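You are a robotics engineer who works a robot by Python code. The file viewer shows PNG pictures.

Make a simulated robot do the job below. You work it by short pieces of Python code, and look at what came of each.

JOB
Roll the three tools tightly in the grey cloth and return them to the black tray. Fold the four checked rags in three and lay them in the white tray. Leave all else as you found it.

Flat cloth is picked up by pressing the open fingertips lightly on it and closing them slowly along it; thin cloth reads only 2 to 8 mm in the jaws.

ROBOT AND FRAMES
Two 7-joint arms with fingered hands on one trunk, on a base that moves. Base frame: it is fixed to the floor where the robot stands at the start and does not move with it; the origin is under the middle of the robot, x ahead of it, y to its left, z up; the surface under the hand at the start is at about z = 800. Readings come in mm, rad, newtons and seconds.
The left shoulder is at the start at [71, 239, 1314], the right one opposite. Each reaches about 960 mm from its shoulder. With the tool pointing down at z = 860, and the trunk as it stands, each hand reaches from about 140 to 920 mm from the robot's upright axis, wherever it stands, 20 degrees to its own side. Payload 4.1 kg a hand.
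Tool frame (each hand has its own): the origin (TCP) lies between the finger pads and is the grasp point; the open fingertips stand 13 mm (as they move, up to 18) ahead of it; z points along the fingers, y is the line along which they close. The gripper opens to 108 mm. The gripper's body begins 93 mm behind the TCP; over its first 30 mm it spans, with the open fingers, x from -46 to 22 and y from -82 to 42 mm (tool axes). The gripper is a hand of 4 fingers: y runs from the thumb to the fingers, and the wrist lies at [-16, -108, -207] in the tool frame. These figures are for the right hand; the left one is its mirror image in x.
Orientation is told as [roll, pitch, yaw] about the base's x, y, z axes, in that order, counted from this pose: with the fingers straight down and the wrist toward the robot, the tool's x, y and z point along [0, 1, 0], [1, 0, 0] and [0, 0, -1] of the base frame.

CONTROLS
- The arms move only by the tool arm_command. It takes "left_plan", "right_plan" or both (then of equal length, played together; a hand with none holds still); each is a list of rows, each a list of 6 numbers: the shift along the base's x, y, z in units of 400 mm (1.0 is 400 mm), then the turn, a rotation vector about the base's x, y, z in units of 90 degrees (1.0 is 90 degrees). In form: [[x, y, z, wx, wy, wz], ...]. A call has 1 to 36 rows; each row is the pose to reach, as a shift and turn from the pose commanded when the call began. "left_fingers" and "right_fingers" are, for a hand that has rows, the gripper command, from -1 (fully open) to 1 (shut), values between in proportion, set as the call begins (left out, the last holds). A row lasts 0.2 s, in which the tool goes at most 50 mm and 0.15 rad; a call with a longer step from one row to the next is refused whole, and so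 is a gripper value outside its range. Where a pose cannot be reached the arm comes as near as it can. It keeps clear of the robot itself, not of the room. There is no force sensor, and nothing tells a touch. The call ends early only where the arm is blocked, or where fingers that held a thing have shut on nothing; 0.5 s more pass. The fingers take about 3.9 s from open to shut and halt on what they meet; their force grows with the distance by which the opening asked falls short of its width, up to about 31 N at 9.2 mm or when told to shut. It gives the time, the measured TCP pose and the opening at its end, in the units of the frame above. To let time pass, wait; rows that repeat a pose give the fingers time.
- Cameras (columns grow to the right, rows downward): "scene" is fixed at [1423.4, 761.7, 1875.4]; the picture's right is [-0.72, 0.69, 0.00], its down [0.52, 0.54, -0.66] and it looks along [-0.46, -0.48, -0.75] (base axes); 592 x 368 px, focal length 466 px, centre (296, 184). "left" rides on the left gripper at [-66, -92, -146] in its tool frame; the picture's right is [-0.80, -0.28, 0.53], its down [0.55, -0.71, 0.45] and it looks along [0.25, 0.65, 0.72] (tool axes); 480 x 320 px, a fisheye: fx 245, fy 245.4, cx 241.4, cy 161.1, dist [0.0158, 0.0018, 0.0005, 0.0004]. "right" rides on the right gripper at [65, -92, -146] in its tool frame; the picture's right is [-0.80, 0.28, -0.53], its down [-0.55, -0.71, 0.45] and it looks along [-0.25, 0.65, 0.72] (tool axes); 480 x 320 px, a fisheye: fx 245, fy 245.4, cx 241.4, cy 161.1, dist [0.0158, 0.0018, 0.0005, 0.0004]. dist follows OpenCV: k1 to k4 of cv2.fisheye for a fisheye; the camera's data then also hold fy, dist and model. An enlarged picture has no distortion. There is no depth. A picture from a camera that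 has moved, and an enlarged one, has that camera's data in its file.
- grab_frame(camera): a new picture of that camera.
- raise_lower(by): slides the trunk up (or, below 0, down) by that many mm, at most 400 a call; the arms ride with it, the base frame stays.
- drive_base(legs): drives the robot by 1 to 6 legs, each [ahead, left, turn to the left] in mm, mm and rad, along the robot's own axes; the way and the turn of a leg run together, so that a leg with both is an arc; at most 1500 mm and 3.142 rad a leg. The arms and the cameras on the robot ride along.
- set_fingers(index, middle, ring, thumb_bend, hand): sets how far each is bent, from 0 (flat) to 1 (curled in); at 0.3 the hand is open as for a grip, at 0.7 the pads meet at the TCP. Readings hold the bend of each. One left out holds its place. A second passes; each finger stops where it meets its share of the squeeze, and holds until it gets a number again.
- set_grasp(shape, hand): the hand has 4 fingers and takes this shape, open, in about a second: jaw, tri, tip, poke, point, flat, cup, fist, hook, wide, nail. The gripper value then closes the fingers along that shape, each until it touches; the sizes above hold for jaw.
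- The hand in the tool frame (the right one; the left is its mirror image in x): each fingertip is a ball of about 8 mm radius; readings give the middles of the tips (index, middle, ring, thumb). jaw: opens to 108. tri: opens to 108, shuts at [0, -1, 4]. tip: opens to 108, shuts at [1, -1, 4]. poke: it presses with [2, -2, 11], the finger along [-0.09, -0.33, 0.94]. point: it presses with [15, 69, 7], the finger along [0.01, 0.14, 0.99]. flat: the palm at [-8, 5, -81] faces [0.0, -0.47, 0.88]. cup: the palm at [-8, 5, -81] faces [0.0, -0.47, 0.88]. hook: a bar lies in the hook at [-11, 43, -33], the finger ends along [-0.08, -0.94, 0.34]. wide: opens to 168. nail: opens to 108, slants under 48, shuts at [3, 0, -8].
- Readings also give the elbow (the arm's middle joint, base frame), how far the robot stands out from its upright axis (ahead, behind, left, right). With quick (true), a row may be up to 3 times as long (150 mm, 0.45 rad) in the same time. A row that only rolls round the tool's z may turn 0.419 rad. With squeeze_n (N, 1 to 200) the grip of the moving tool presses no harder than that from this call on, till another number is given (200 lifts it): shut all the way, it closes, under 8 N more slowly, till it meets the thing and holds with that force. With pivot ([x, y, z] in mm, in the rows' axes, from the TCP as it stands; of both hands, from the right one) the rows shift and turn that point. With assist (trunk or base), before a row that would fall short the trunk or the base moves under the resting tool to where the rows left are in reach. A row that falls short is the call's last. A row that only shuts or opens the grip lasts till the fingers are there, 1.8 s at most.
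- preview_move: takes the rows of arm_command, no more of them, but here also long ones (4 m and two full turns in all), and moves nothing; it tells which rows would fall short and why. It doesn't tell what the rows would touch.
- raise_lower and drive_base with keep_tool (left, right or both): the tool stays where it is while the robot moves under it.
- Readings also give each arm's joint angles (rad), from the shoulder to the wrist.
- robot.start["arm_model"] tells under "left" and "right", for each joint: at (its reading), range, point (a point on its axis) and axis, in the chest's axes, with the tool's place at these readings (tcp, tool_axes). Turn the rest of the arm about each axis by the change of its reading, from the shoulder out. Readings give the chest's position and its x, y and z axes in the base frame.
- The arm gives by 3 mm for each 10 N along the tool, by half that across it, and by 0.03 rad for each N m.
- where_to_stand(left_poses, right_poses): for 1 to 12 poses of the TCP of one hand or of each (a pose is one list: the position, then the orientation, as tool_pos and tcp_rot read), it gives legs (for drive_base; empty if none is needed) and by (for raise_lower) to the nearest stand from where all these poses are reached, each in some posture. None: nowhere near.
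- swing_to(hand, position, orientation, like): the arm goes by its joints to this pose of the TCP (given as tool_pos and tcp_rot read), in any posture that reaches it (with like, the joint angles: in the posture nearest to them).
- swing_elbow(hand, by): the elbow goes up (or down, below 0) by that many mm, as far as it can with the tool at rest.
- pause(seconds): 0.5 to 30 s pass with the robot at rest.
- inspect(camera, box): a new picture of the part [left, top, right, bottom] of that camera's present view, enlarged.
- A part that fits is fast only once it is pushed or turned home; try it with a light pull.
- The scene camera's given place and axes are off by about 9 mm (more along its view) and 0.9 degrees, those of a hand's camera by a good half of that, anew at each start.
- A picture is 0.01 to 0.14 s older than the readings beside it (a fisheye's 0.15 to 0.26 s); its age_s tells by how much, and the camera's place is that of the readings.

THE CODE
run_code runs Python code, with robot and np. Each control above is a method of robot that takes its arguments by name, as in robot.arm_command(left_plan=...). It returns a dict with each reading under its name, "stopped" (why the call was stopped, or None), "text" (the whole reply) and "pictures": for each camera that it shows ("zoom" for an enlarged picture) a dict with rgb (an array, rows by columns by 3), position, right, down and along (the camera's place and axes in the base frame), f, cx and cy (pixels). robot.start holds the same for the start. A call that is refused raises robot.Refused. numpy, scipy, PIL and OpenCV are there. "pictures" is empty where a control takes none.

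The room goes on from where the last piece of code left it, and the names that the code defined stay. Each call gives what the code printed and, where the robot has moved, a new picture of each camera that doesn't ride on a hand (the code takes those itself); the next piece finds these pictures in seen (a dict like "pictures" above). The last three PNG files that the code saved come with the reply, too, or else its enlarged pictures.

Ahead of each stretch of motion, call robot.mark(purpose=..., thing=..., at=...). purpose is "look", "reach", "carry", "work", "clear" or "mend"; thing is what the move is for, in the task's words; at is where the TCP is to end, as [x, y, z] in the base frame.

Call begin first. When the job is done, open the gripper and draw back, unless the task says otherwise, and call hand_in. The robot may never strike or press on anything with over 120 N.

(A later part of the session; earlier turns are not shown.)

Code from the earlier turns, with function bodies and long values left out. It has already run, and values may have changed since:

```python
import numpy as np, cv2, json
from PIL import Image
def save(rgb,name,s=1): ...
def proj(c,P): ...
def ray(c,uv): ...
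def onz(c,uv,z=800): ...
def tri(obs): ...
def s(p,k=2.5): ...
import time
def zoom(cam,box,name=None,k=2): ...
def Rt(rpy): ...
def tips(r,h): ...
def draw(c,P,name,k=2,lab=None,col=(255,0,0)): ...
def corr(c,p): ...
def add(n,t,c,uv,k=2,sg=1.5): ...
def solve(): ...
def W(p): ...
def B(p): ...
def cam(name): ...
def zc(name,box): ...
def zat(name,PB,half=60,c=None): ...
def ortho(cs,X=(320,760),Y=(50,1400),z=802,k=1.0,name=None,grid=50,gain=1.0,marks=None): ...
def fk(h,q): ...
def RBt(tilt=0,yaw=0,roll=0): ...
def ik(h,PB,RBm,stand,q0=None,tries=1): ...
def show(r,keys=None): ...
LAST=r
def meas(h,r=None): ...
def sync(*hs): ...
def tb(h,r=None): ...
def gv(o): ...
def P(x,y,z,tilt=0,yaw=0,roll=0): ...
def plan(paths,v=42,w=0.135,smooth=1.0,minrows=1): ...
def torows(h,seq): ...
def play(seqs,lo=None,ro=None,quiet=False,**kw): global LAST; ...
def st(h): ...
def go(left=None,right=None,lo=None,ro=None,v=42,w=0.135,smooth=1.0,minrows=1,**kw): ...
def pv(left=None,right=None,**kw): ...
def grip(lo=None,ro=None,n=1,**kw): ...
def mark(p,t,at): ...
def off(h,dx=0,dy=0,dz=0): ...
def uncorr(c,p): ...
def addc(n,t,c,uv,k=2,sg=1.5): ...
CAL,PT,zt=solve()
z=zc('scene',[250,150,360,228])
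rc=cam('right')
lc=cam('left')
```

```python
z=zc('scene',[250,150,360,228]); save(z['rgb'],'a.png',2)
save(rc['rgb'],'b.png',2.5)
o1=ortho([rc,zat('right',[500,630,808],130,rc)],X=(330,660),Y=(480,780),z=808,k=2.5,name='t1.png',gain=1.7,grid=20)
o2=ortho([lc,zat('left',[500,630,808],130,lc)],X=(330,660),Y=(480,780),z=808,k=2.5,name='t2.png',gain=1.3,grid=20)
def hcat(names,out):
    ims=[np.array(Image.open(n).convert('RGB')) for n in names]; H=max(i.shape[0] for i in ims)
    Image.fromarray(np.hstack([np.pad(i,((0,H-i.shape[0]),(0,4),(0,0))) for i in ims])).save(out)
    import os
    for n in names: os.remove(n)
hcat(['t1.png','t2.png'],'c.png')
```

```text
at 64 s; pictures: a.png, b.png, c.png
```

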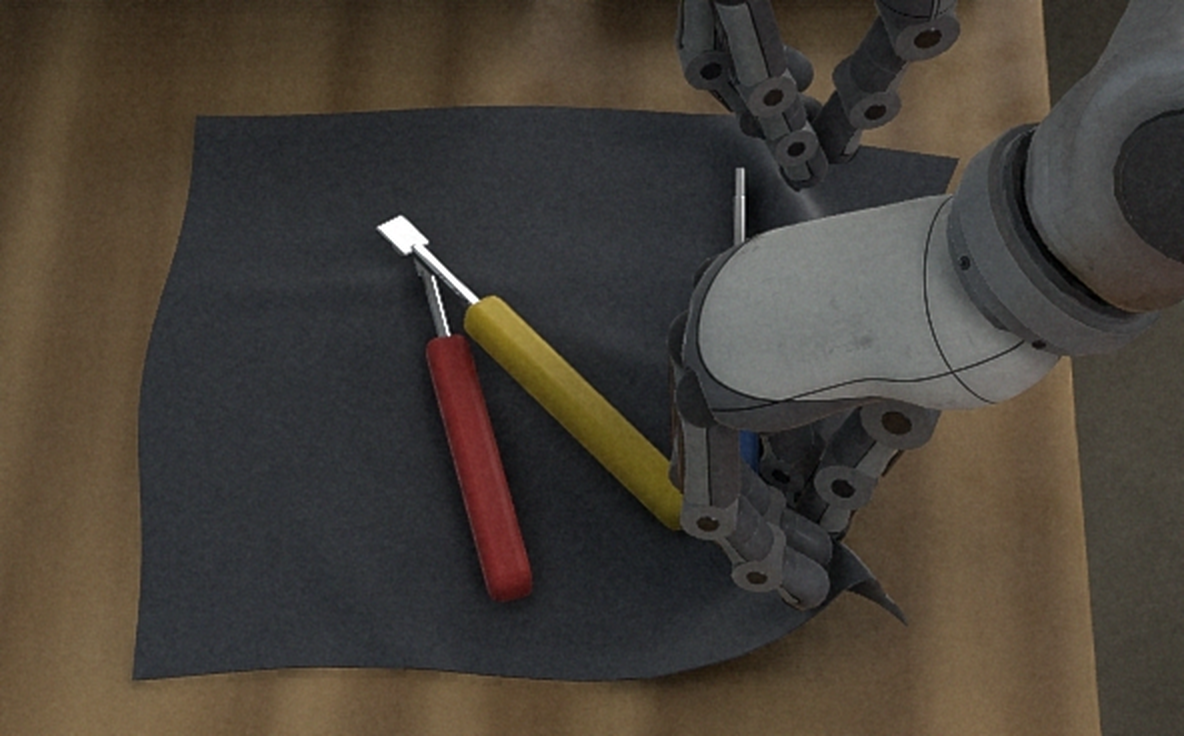

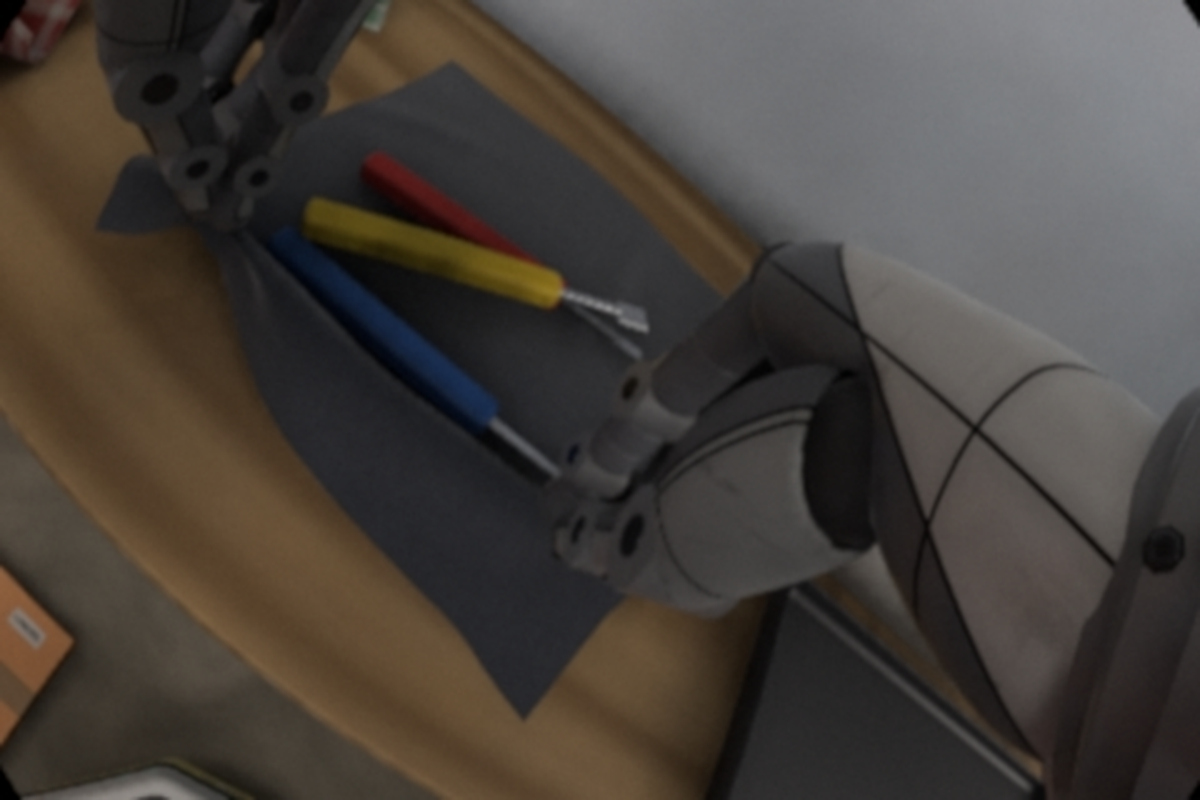

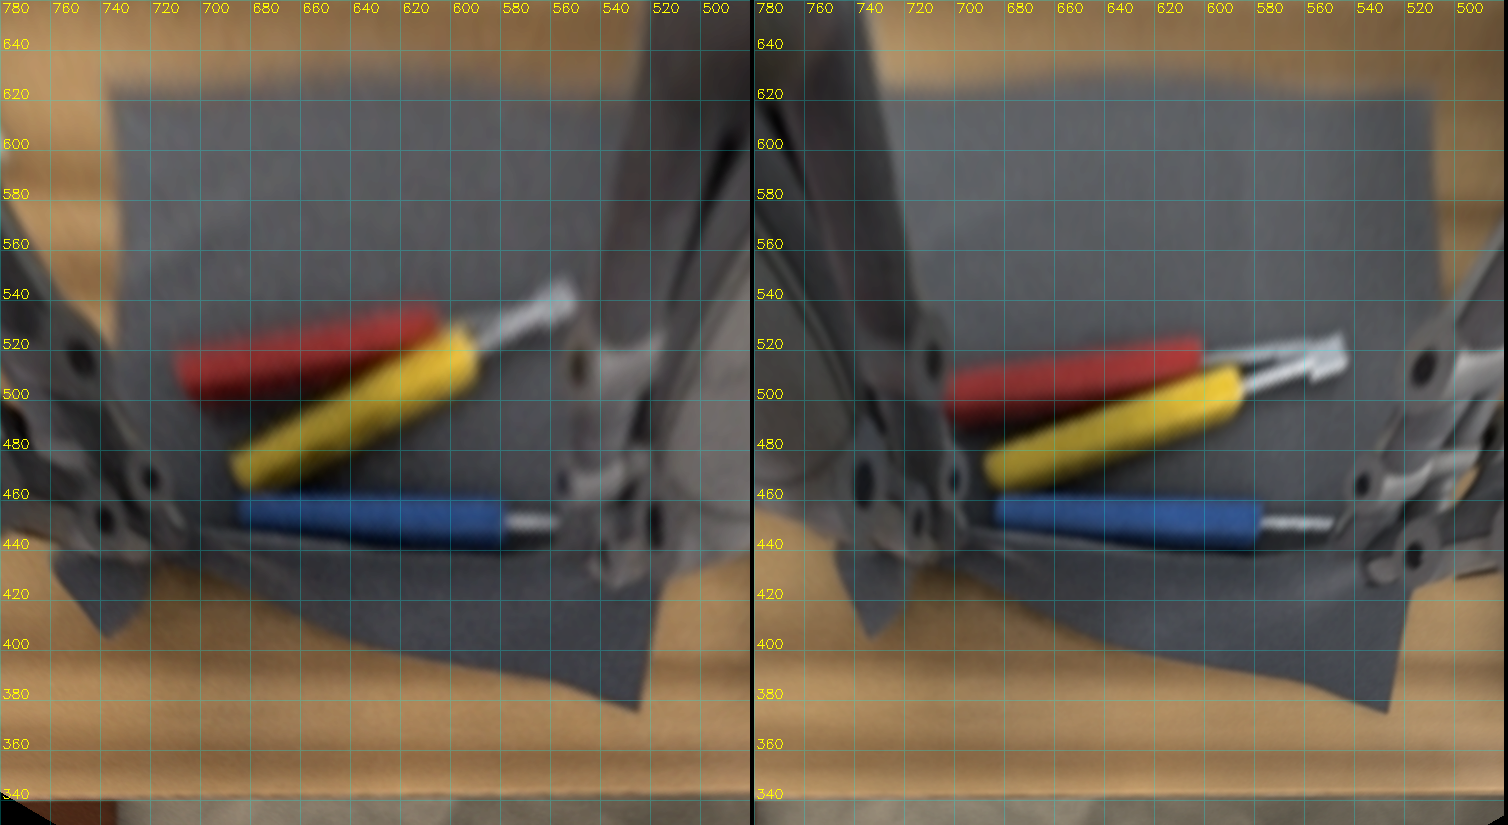

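```python
za=zc('scene',[250,150,360,228]); save(za['rgb'],'t1.png',1.3)
time.sleep(1.0)
zb=zc('scene',[250,150,360,228]); save(zb['rgb'],'t2.png',1.3)
hcat(['t1.png','t2.png'],'a.png')
g=robot.grab_frame(camera='right'); print({k:v for k,v in g.items() if k!='pictures'})
rc=corr(g['pictures']['right'],CAL['right']); save(zat('right',[490,630,808],110,rc)['rgb'],'b.png',2)
```

```text
{'stopped': None, 'text': 'taken', 'taken': ''}
at 64 s; pictures: a.png, b.png
```

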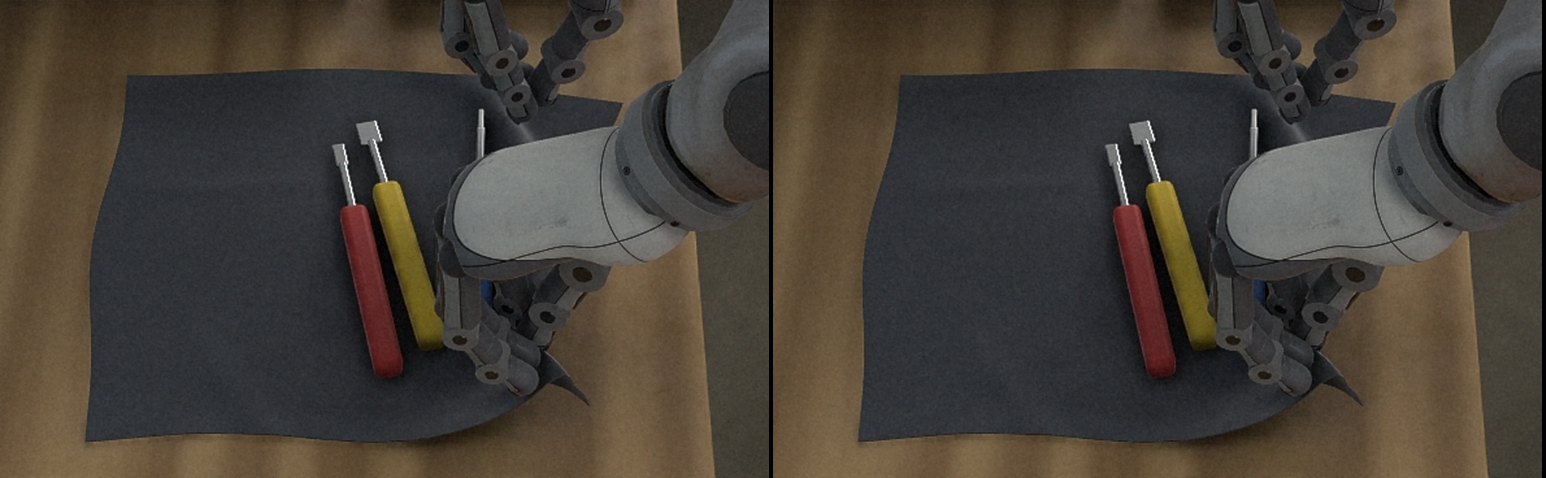

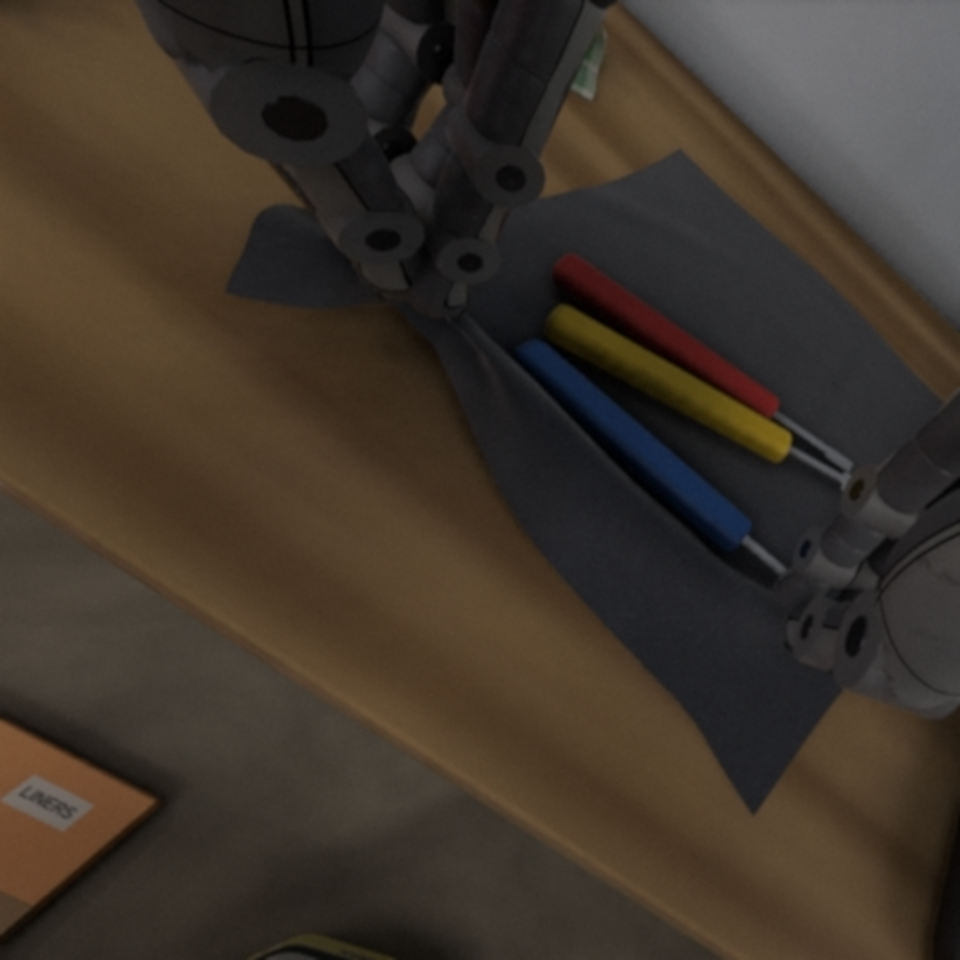

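```python
mark('work','the grey cloth',[536,546,817])
go(left=[P(450,708,850,-4,-8),P(495,710,846,-12,-8),P(528,710,830,-18,-8),P(536,710,818,-20,-8)],
   right=[P(448,545,850,-4,8),P(495,543,846,-12,8),P(528,543,830,-18,8),P(536,543,818,-20,8)],v=[14,16,14,8])
z=zc('scene',[250,150,360,228]); rc=cam('right'); lc=cam('left')
save(z['rgb'],'a.png',2); save(zat('right',[500,640,815],100,rc)['rgb'],'b.png',2); save(zat('left',[500,600,815],100,lc)['rgb'],'c.png',2)
```

```text
t66.5 left [535.9 710.  818.6] err [-0.1  0.   0.6] tilt -20.0 yaw -8.1 roll -0.2 open 0.0 tips [[536.3, 699.3, 812.5], [538.0, 720.6, 814.2], [540.0, 736.8, 818.1], [533.4, 708.3, 815.8]]
t66.5 right [536.2 543.7 818.1] err [0.2 0.7 0.1] tilt -19.9 yaw 7.9 roll -0.2 open 0.0 tips [[537.7, 553.8, 812.2], [539.4, 534.5, 813.3], [544.1, 516.5, 816.8], [530.2, 545.1, 818.0]]
at 67 s; pictures: scene, a.png, b.png, c.png
```

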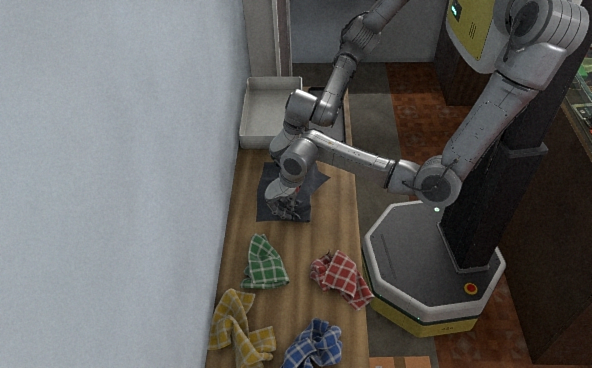

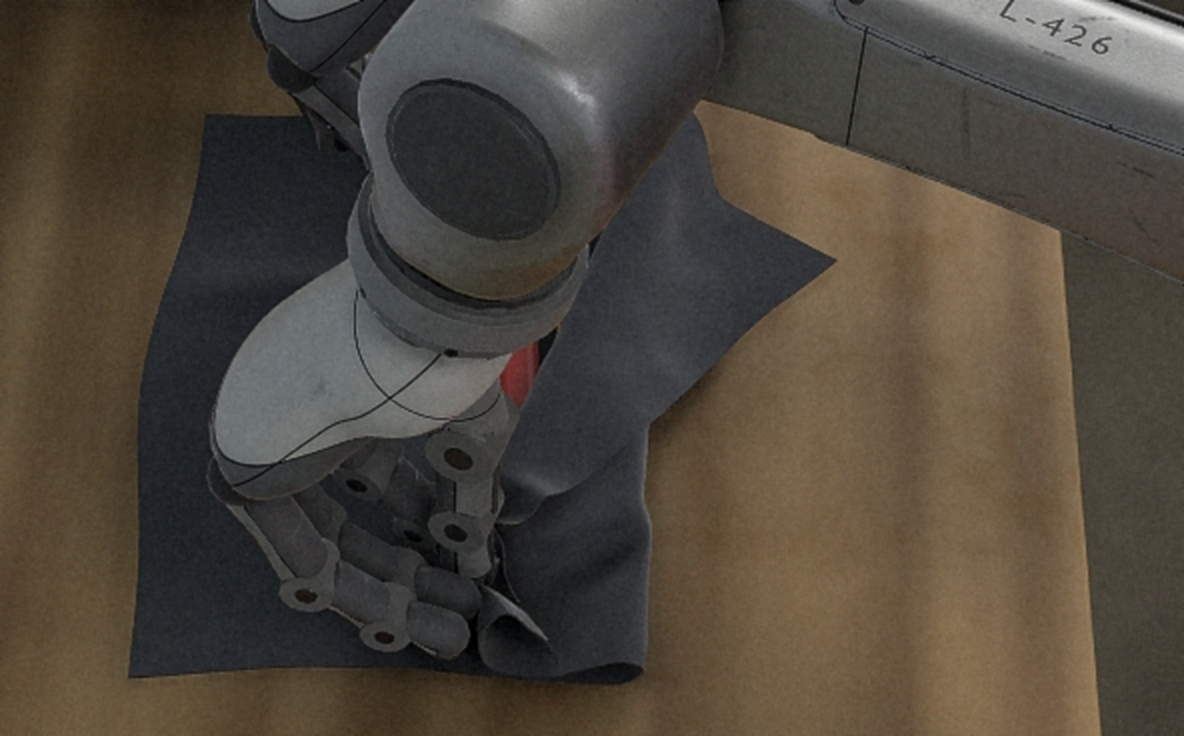

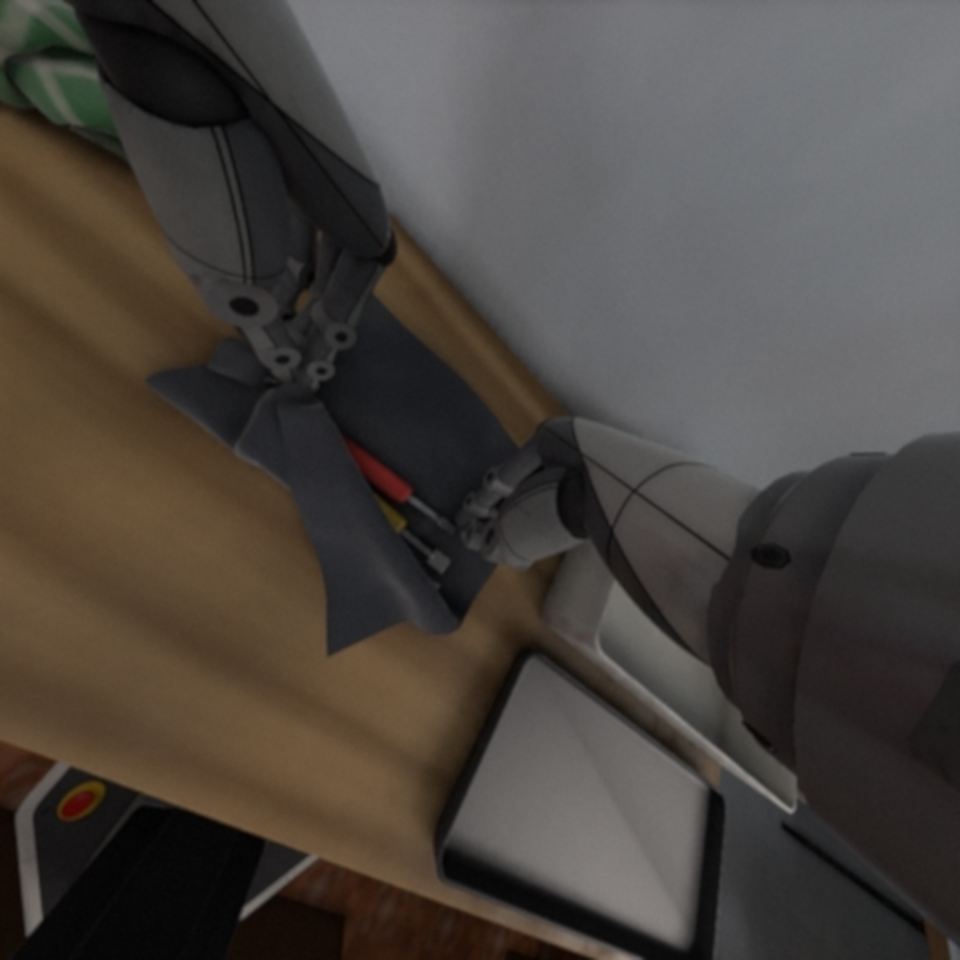

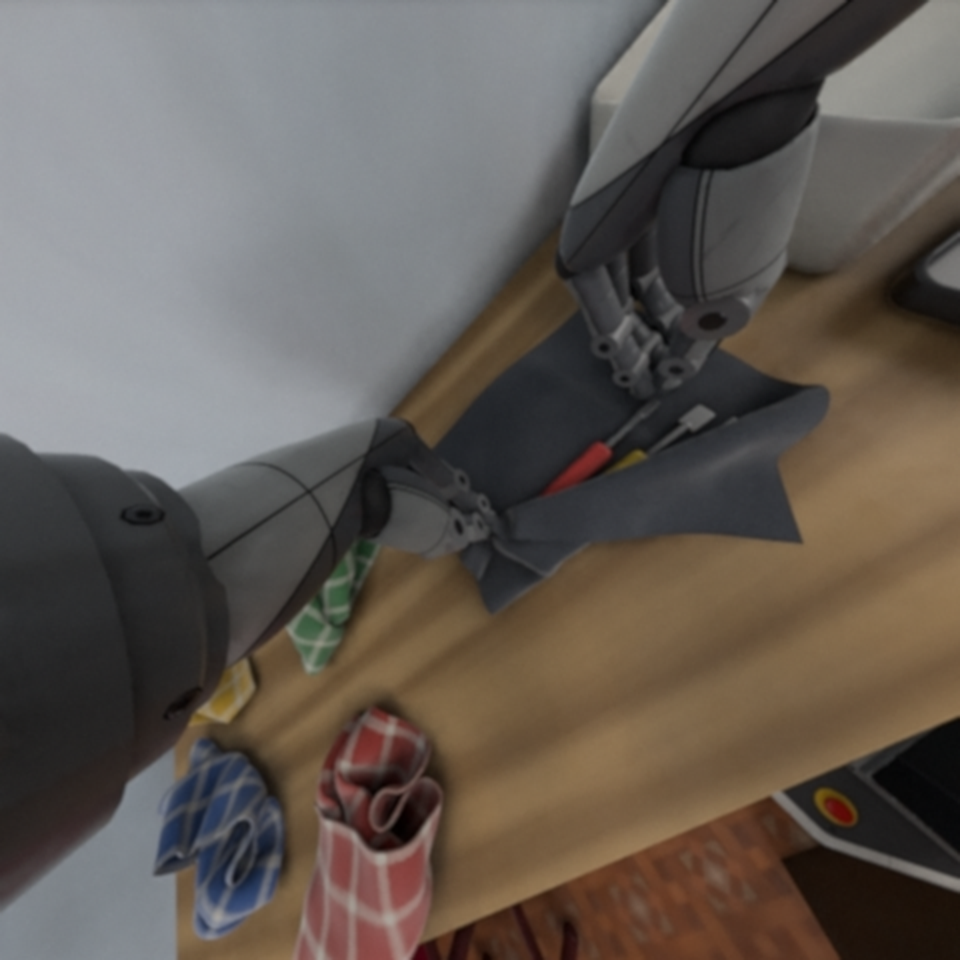

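```python
zS=zc('scene',[250,150,360,228]); zR=zat('right',[440,570,805],70,rc); zL=zat('left',[440,570,805],70,lc)
ortho([zS],X=(380,640),Y=(480,780),z=803,k=2,name='t0.png',gain=1.7,grid=20)
ortho([rc,zR],X=(380,640),Y=(480,780),z=803,k=2,name='t1.png',gain=1.9,grid=20)
ortho([lc,zL],X=(380,640),Y=(480,780),z=803,k=2,name='t2.png',gain=1.4,grid=20)
hcat(['t0.png','t1.png','t2.png'],'a.png')
save(zR['rgb'],'t1.png',1.6); save(zL['rgb'],'t2.png',1.6); hcat(['t1.png','t2.png'],'b.png')
```

```text
at 67 s; pictures: a.png, b.png
```

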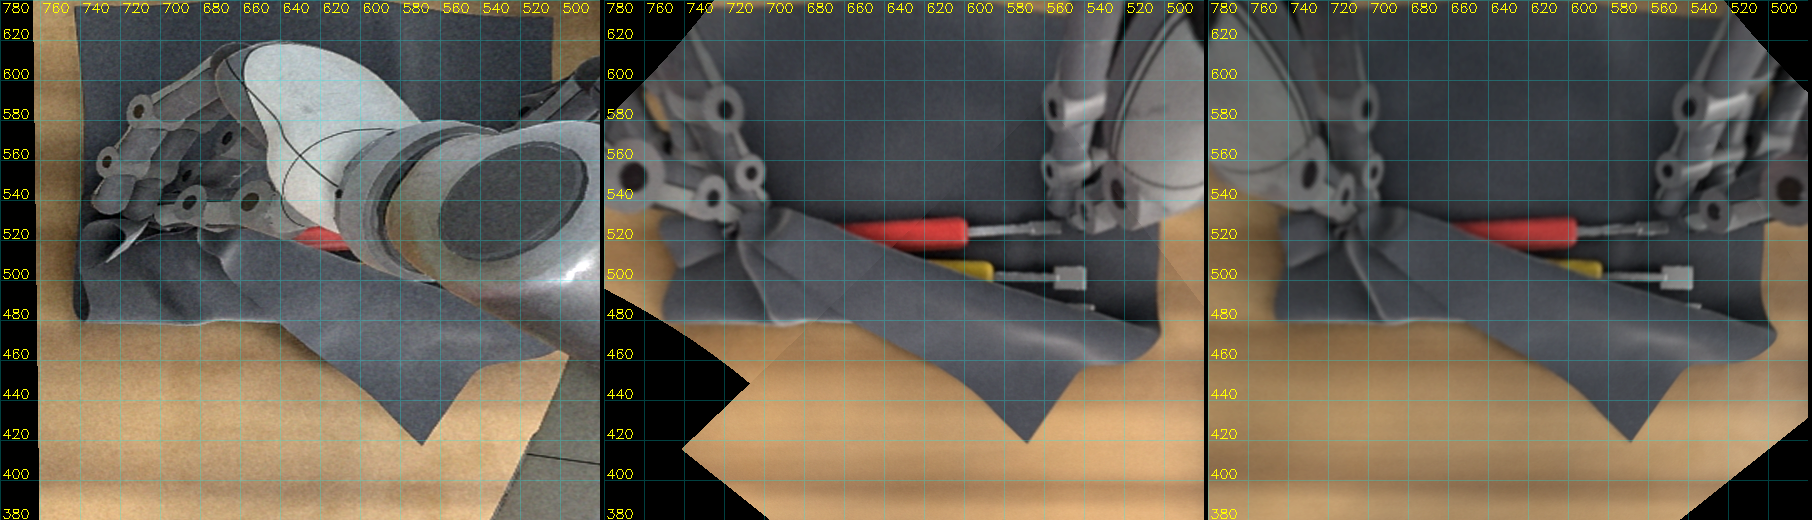

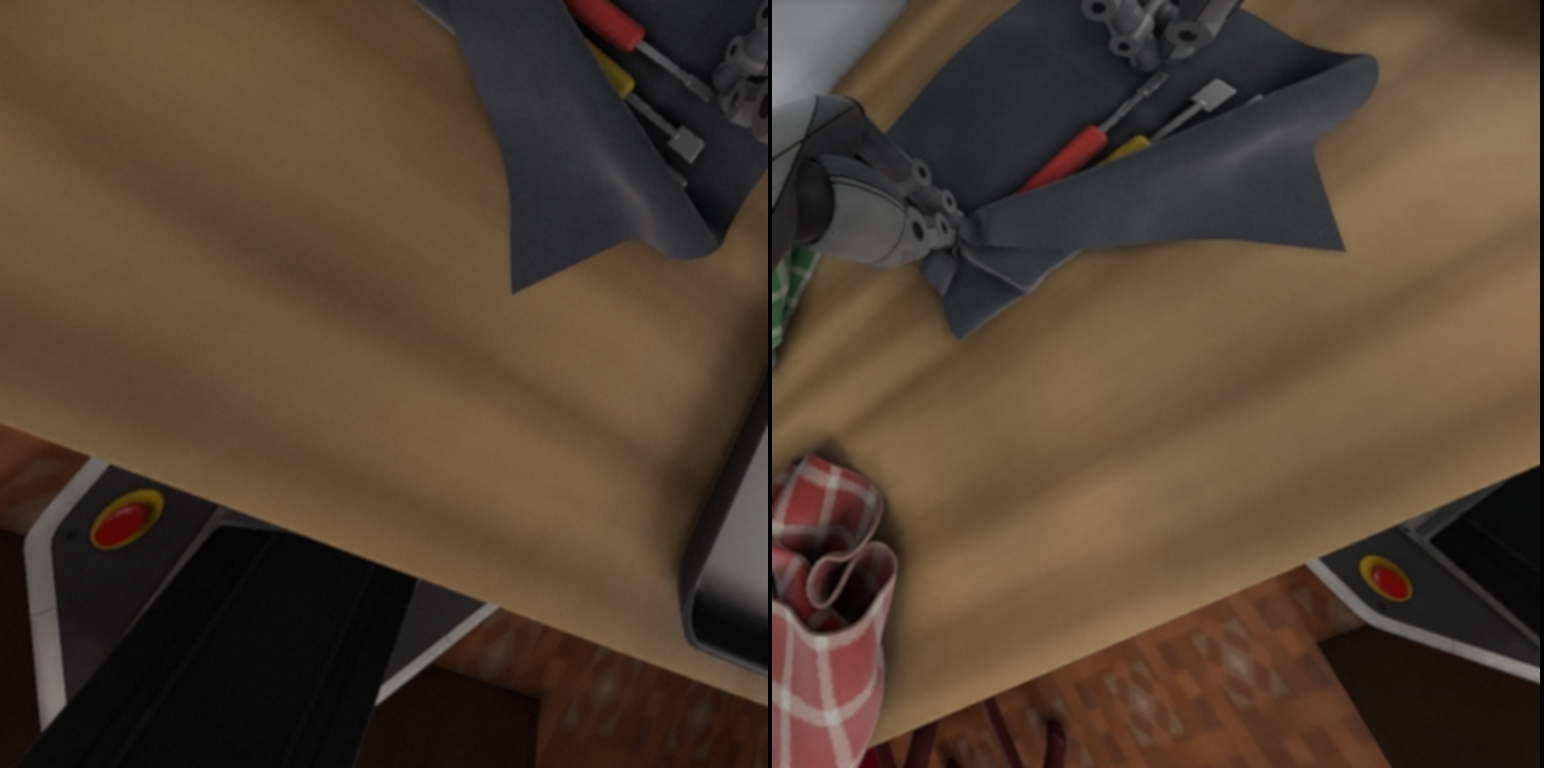

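```python
mark('mend','the grey cloth',[444,572,813])
go(right=[P(530,545,850,-14,8),P(452,568,850,3,5),P(444,572,825,5,5),P(444,572,812.5,5,5)],ro=25,v=[20,24,14,5])
print(LAST['right_fingertips'])
lc=cam('left'); save(zat('left',[440,570,805],60,lc)['rgb'],'t1.png',1.6)
go(right=[P(449,572.5,812.3,5,5)],ro=0,v=1.5,smooth=0.3,minrows=6)
lc=cam('left'); save(zat('left',[440,570,805],60,lc)['rgb'],'t2.png',1.6); hcat(['t1.png','t2.png'],'a.png')
go(right=[P(460,565,842,0,5)],v=10)
lc=cam('left'); save(zat('left',[450,570,820],70,lc)['rgb'],'b.png',2)
save(zc('scene',[280,150,360,205])['rgb'],'c.png',2)
```

```text
t69.2 right [443.7 572.7 815.8] err [-0.3  0.7  3.3] tilt 4.9 yaw 4.9 roll 0.0 open 24.9 tips [[463.4, 581.8, 812.4], [465.2, 564.3, 812.9], [466.8, 546.6, 817.6], [423.9, 570.1, 811.8]]
[[7.4, 20.0, 5.1], [-10.2, 20.4, 4.6], [-28.0, 20.9, 0.0], [-0.9, -20.2, 2.3]]
t71.7 right [449.2 573.2 814. ] err [0.2 0.7 1.7] tilt 5.1 yaw 4.9 roll -0.0 open 0.0 tips [[453.7, 585.4, 809.5], [438.3, 561.3, 814.9], [451.2, 545.6, 814.5], [450.9, 576.3, 813.5]]
t73.2 right [460.2 565.  842.5] err [ 0.2 -0.   0.5] tilt -0.0 yaw 4.9 roll 0.1 open 0.0 tips [[467.0, 576.2, 836.2], [457.7, 554.9, 841.2], [467.1, 537.1, 842.4], [459.9, 567.3, 840.9]]
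at 74 s; pictures: scene, a.png, b.png, c.png
```

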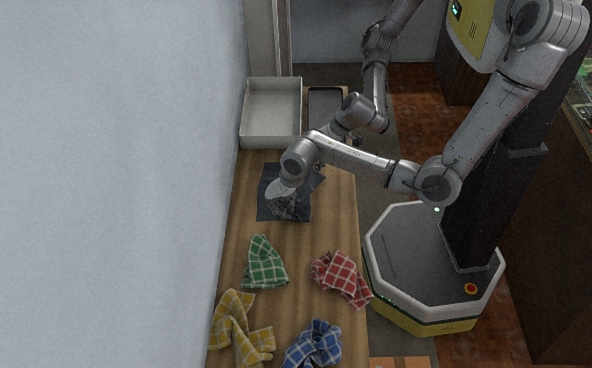

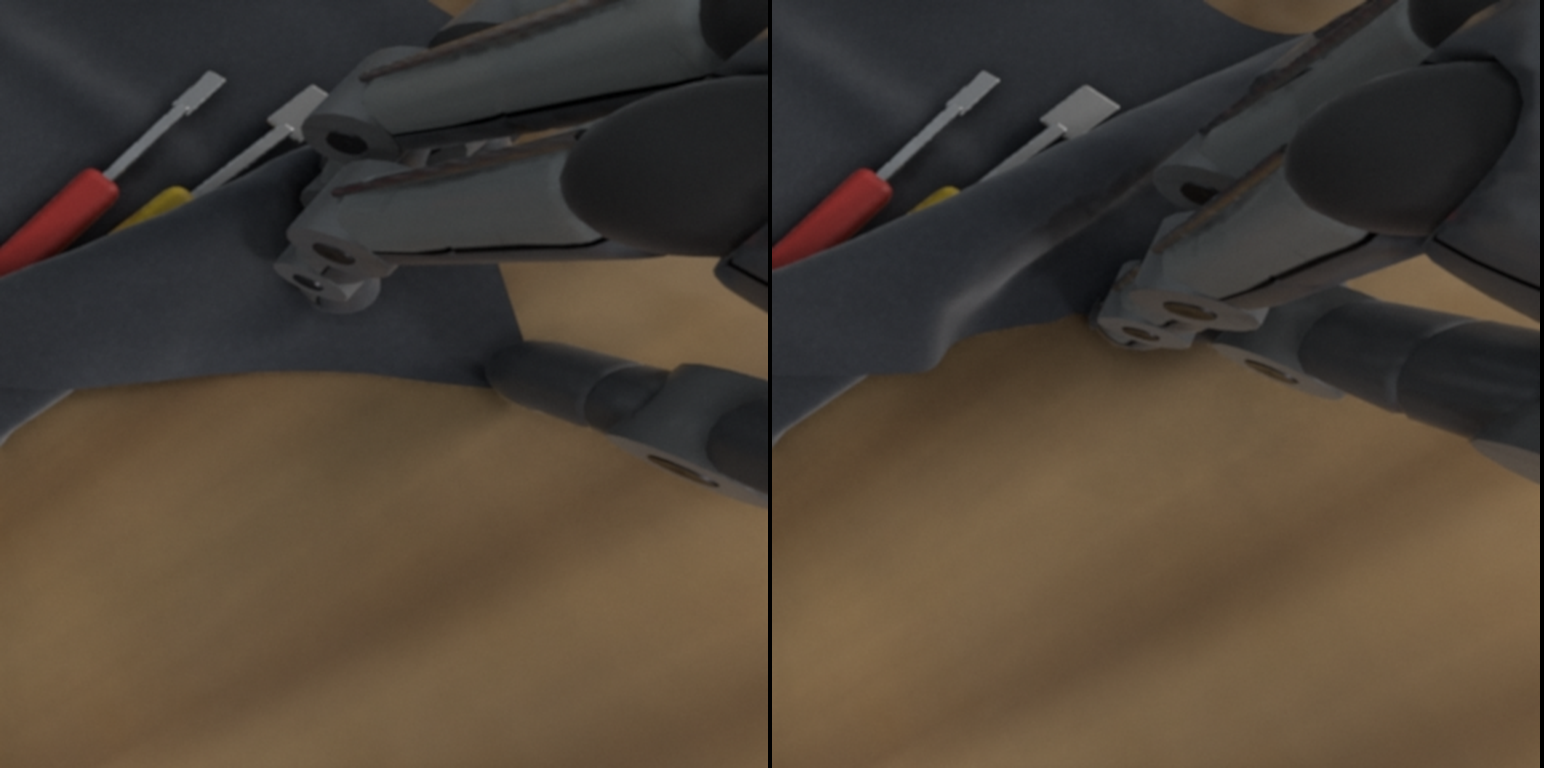

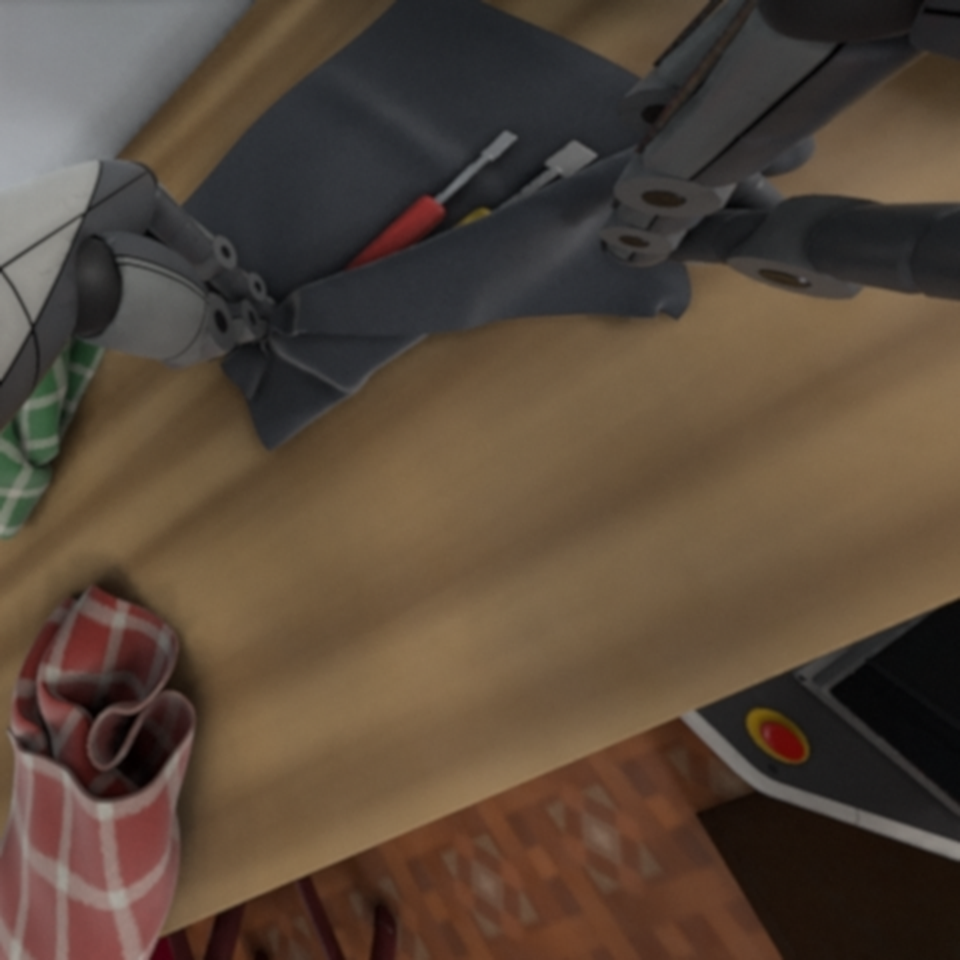

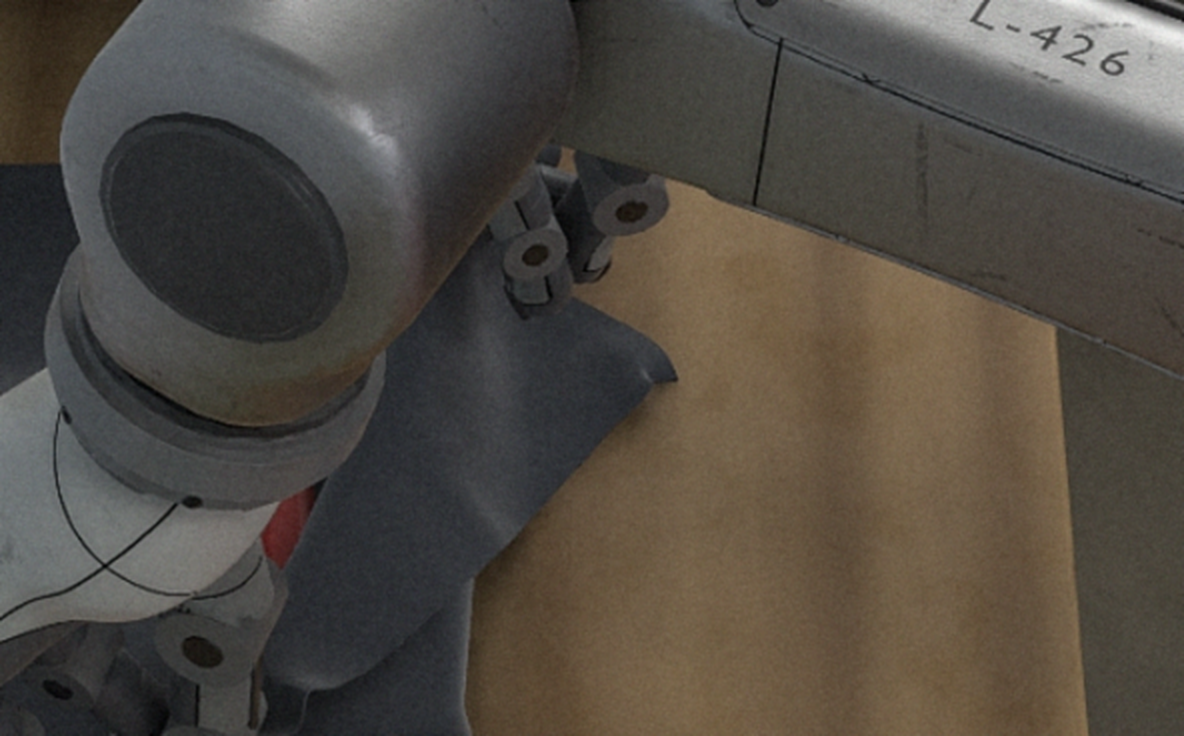

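```python
rc=cam('right'); lc=cam('left')
zS=zc('scene',[280,150,360,205]); zR=zat('right',[440,570,805],70,rc); zL=zat('left',[440,570,805],70,lc)
ortho([zS],X=(380,560),Y=(480,680),z=803,k=3,name='t0.png',gain=1.7,grid=20)
ortho([rc,zR],X=(380,560),Y=(480,680),z=803,k=3,name='t1.png',gain=1.9,grid=20)
ortho([lc,zL],X=(380,560),Y=(480,680),z=803,k=3,name='t2.png',gain=1.4,grid=20)
hcat(['t0.png','t1.png','t2.png'],'a.png')
```

```text
at 74 s; pictures: a.png
```

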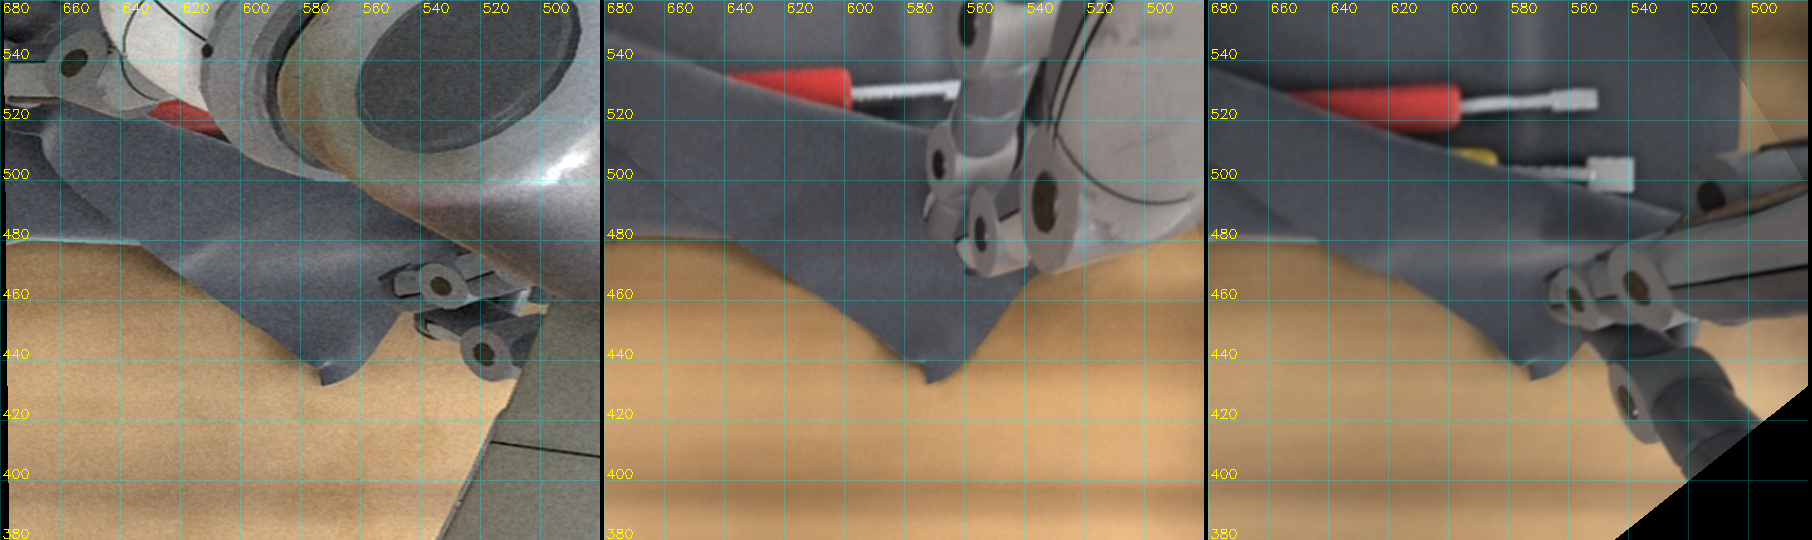

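```python
def thumb_at(h,p,o,tilt,yaw=0,roll=0):
    m=RBt(tilt,yaw,roll); sx=-1 if h=='right' else 1
    return (np.array(p,float)-m@np.array([sx*o/16.,-(8.3+o/2),2.7]),m)
mark('mend','the grey cloth',[432,573,813])
go(right=[P(468,574,852,14,4),thumb_at('right',[443,572,826],48,24,4),thumb_at('right',[443,572,809.8],48,24,4)],ro=48,v=[6,10,5],minrows=11)
go(right=[thumb_at('right',[415,571,809.8],48,22,4),thumb_at('right',[401,570,809.5],48,14,4),thumb_at('right',[400,570,809],48,3.5,4)],v=[8,8,6],w=0.09)
print(LAST['right_fingertips'])
lc=cam('left'); save(zat('left',[430,570,805],65,lc)['rgb'],'a.png',2)
save(zc('scene',[280,150,360,205])['rgb'],'b.png',2)
```

```text
t76.2 right [470.7 577.5 826.7] err [-0.4  0.5  1.3] tilt 24.0 yaw 3.8 roll 0.1 open 47.1 tips [[501.3, 588.5, 835.5], [502.6, 569.7, 835.5], [501.5, 551.5, 839.6], [444.0, 572.2, 811.4]]
t78.5 right [432.3 576.3 816.1] err [0.5 1.1 2.4] tilt 3.3 yaw 3.8 roll 0.3 open 48.0 tips [[464.0, 587.3, 813.3], [465.3, 568.6, 813.2], [465.8, 550.5, 817.9], [400.5, 570.6, 811.2]]
[[8.9, 32.1, 4.7], [-9.9, 32.2, 4.7], [-28.0, 31.7, -0.1], [-3.6, -32.4, 3.0]]
at 79 s; pictures: scene, a.png, b.png
```

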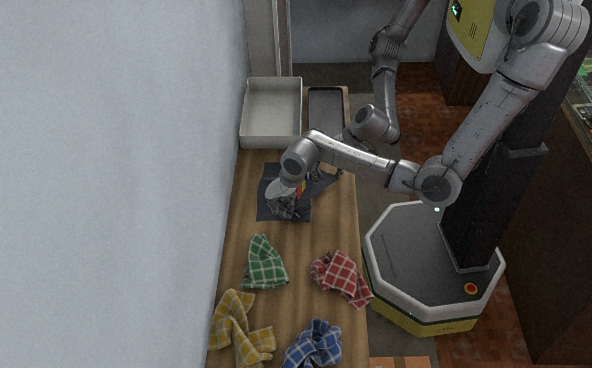

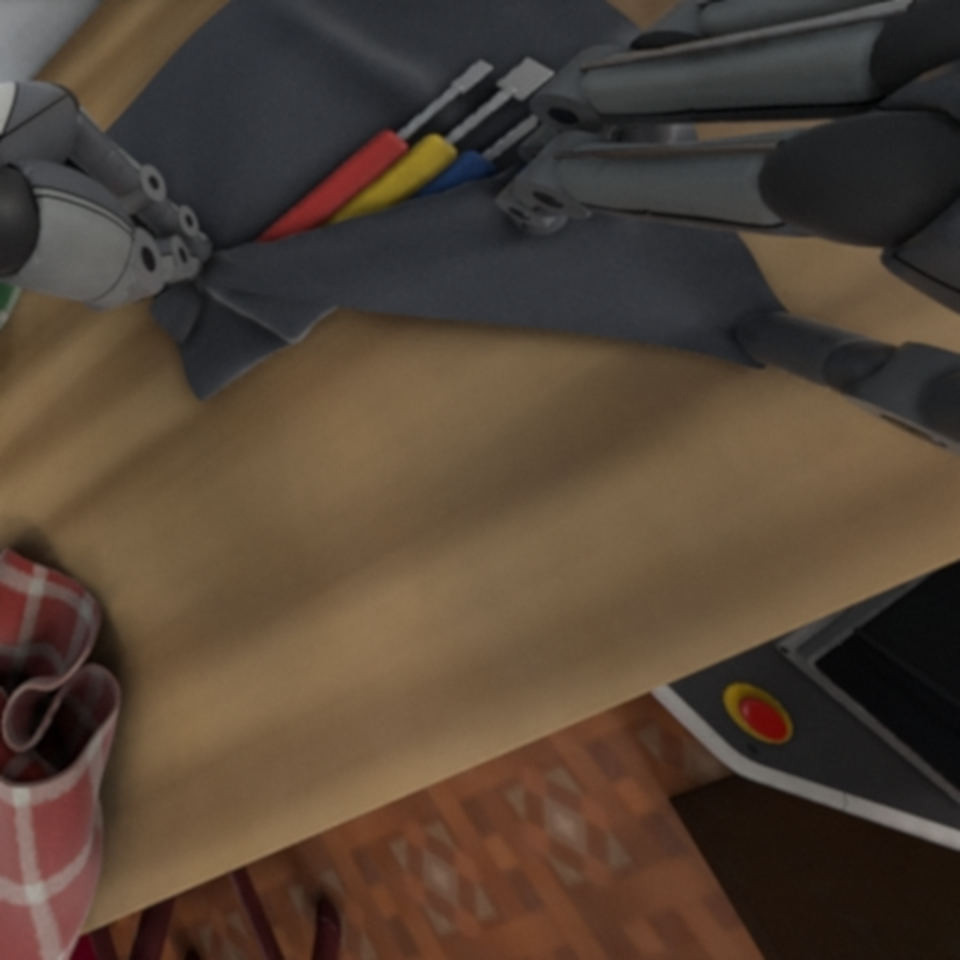

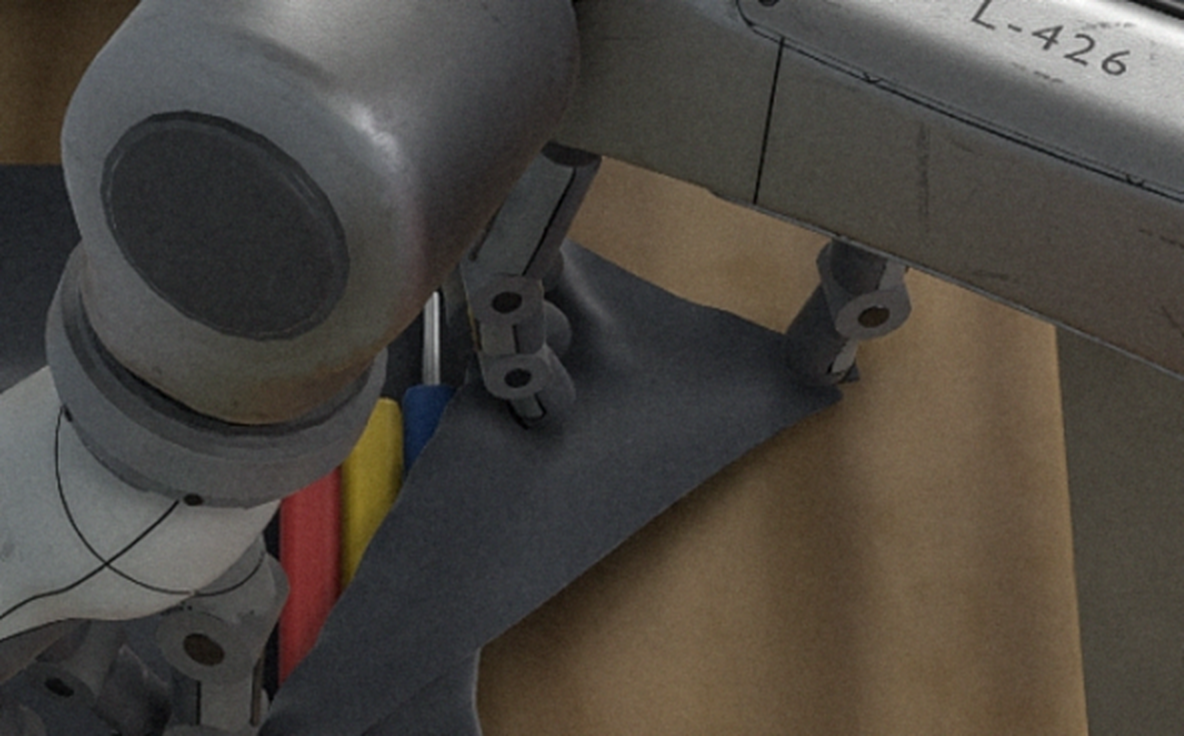

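```python
mark('mend','the grey cloth',[445,577,813])
go(right=[P(433,575.3,812.8,2,4),P(442,576,812.6,3.5,4)],ro=12,v=[1,1.8],smooth=0.3,minrows=7)
print(LAST['right_fingertips'])
lc=cam('left'); save(zat('left',[440,570,810],45,lc)['rgb'],'a.png',2)
save(zc('scene',[295,160,345,192])['rgb'],'b.png',2)
```

```text
t80.5 right [441.8 576.7 813.7] err [-0.2  0.7  1.1] tilt 3.6 yaw 3.8 roll 0.0 open 4.8 tips [[448.2, 586.3, 810.2], [447.3, 567.2, 810.9], [446.8, 549.1, 812.9], [438.5, 578.4, 814.1]]
[[9.1, 6.8, 3.9], [-9.9, 4.7, 3.1], [-27.9, 3.1, 1.0], [1.9, -3.1, -0.6]]
at 81 s; pictures: scene, a.png, b.png
```

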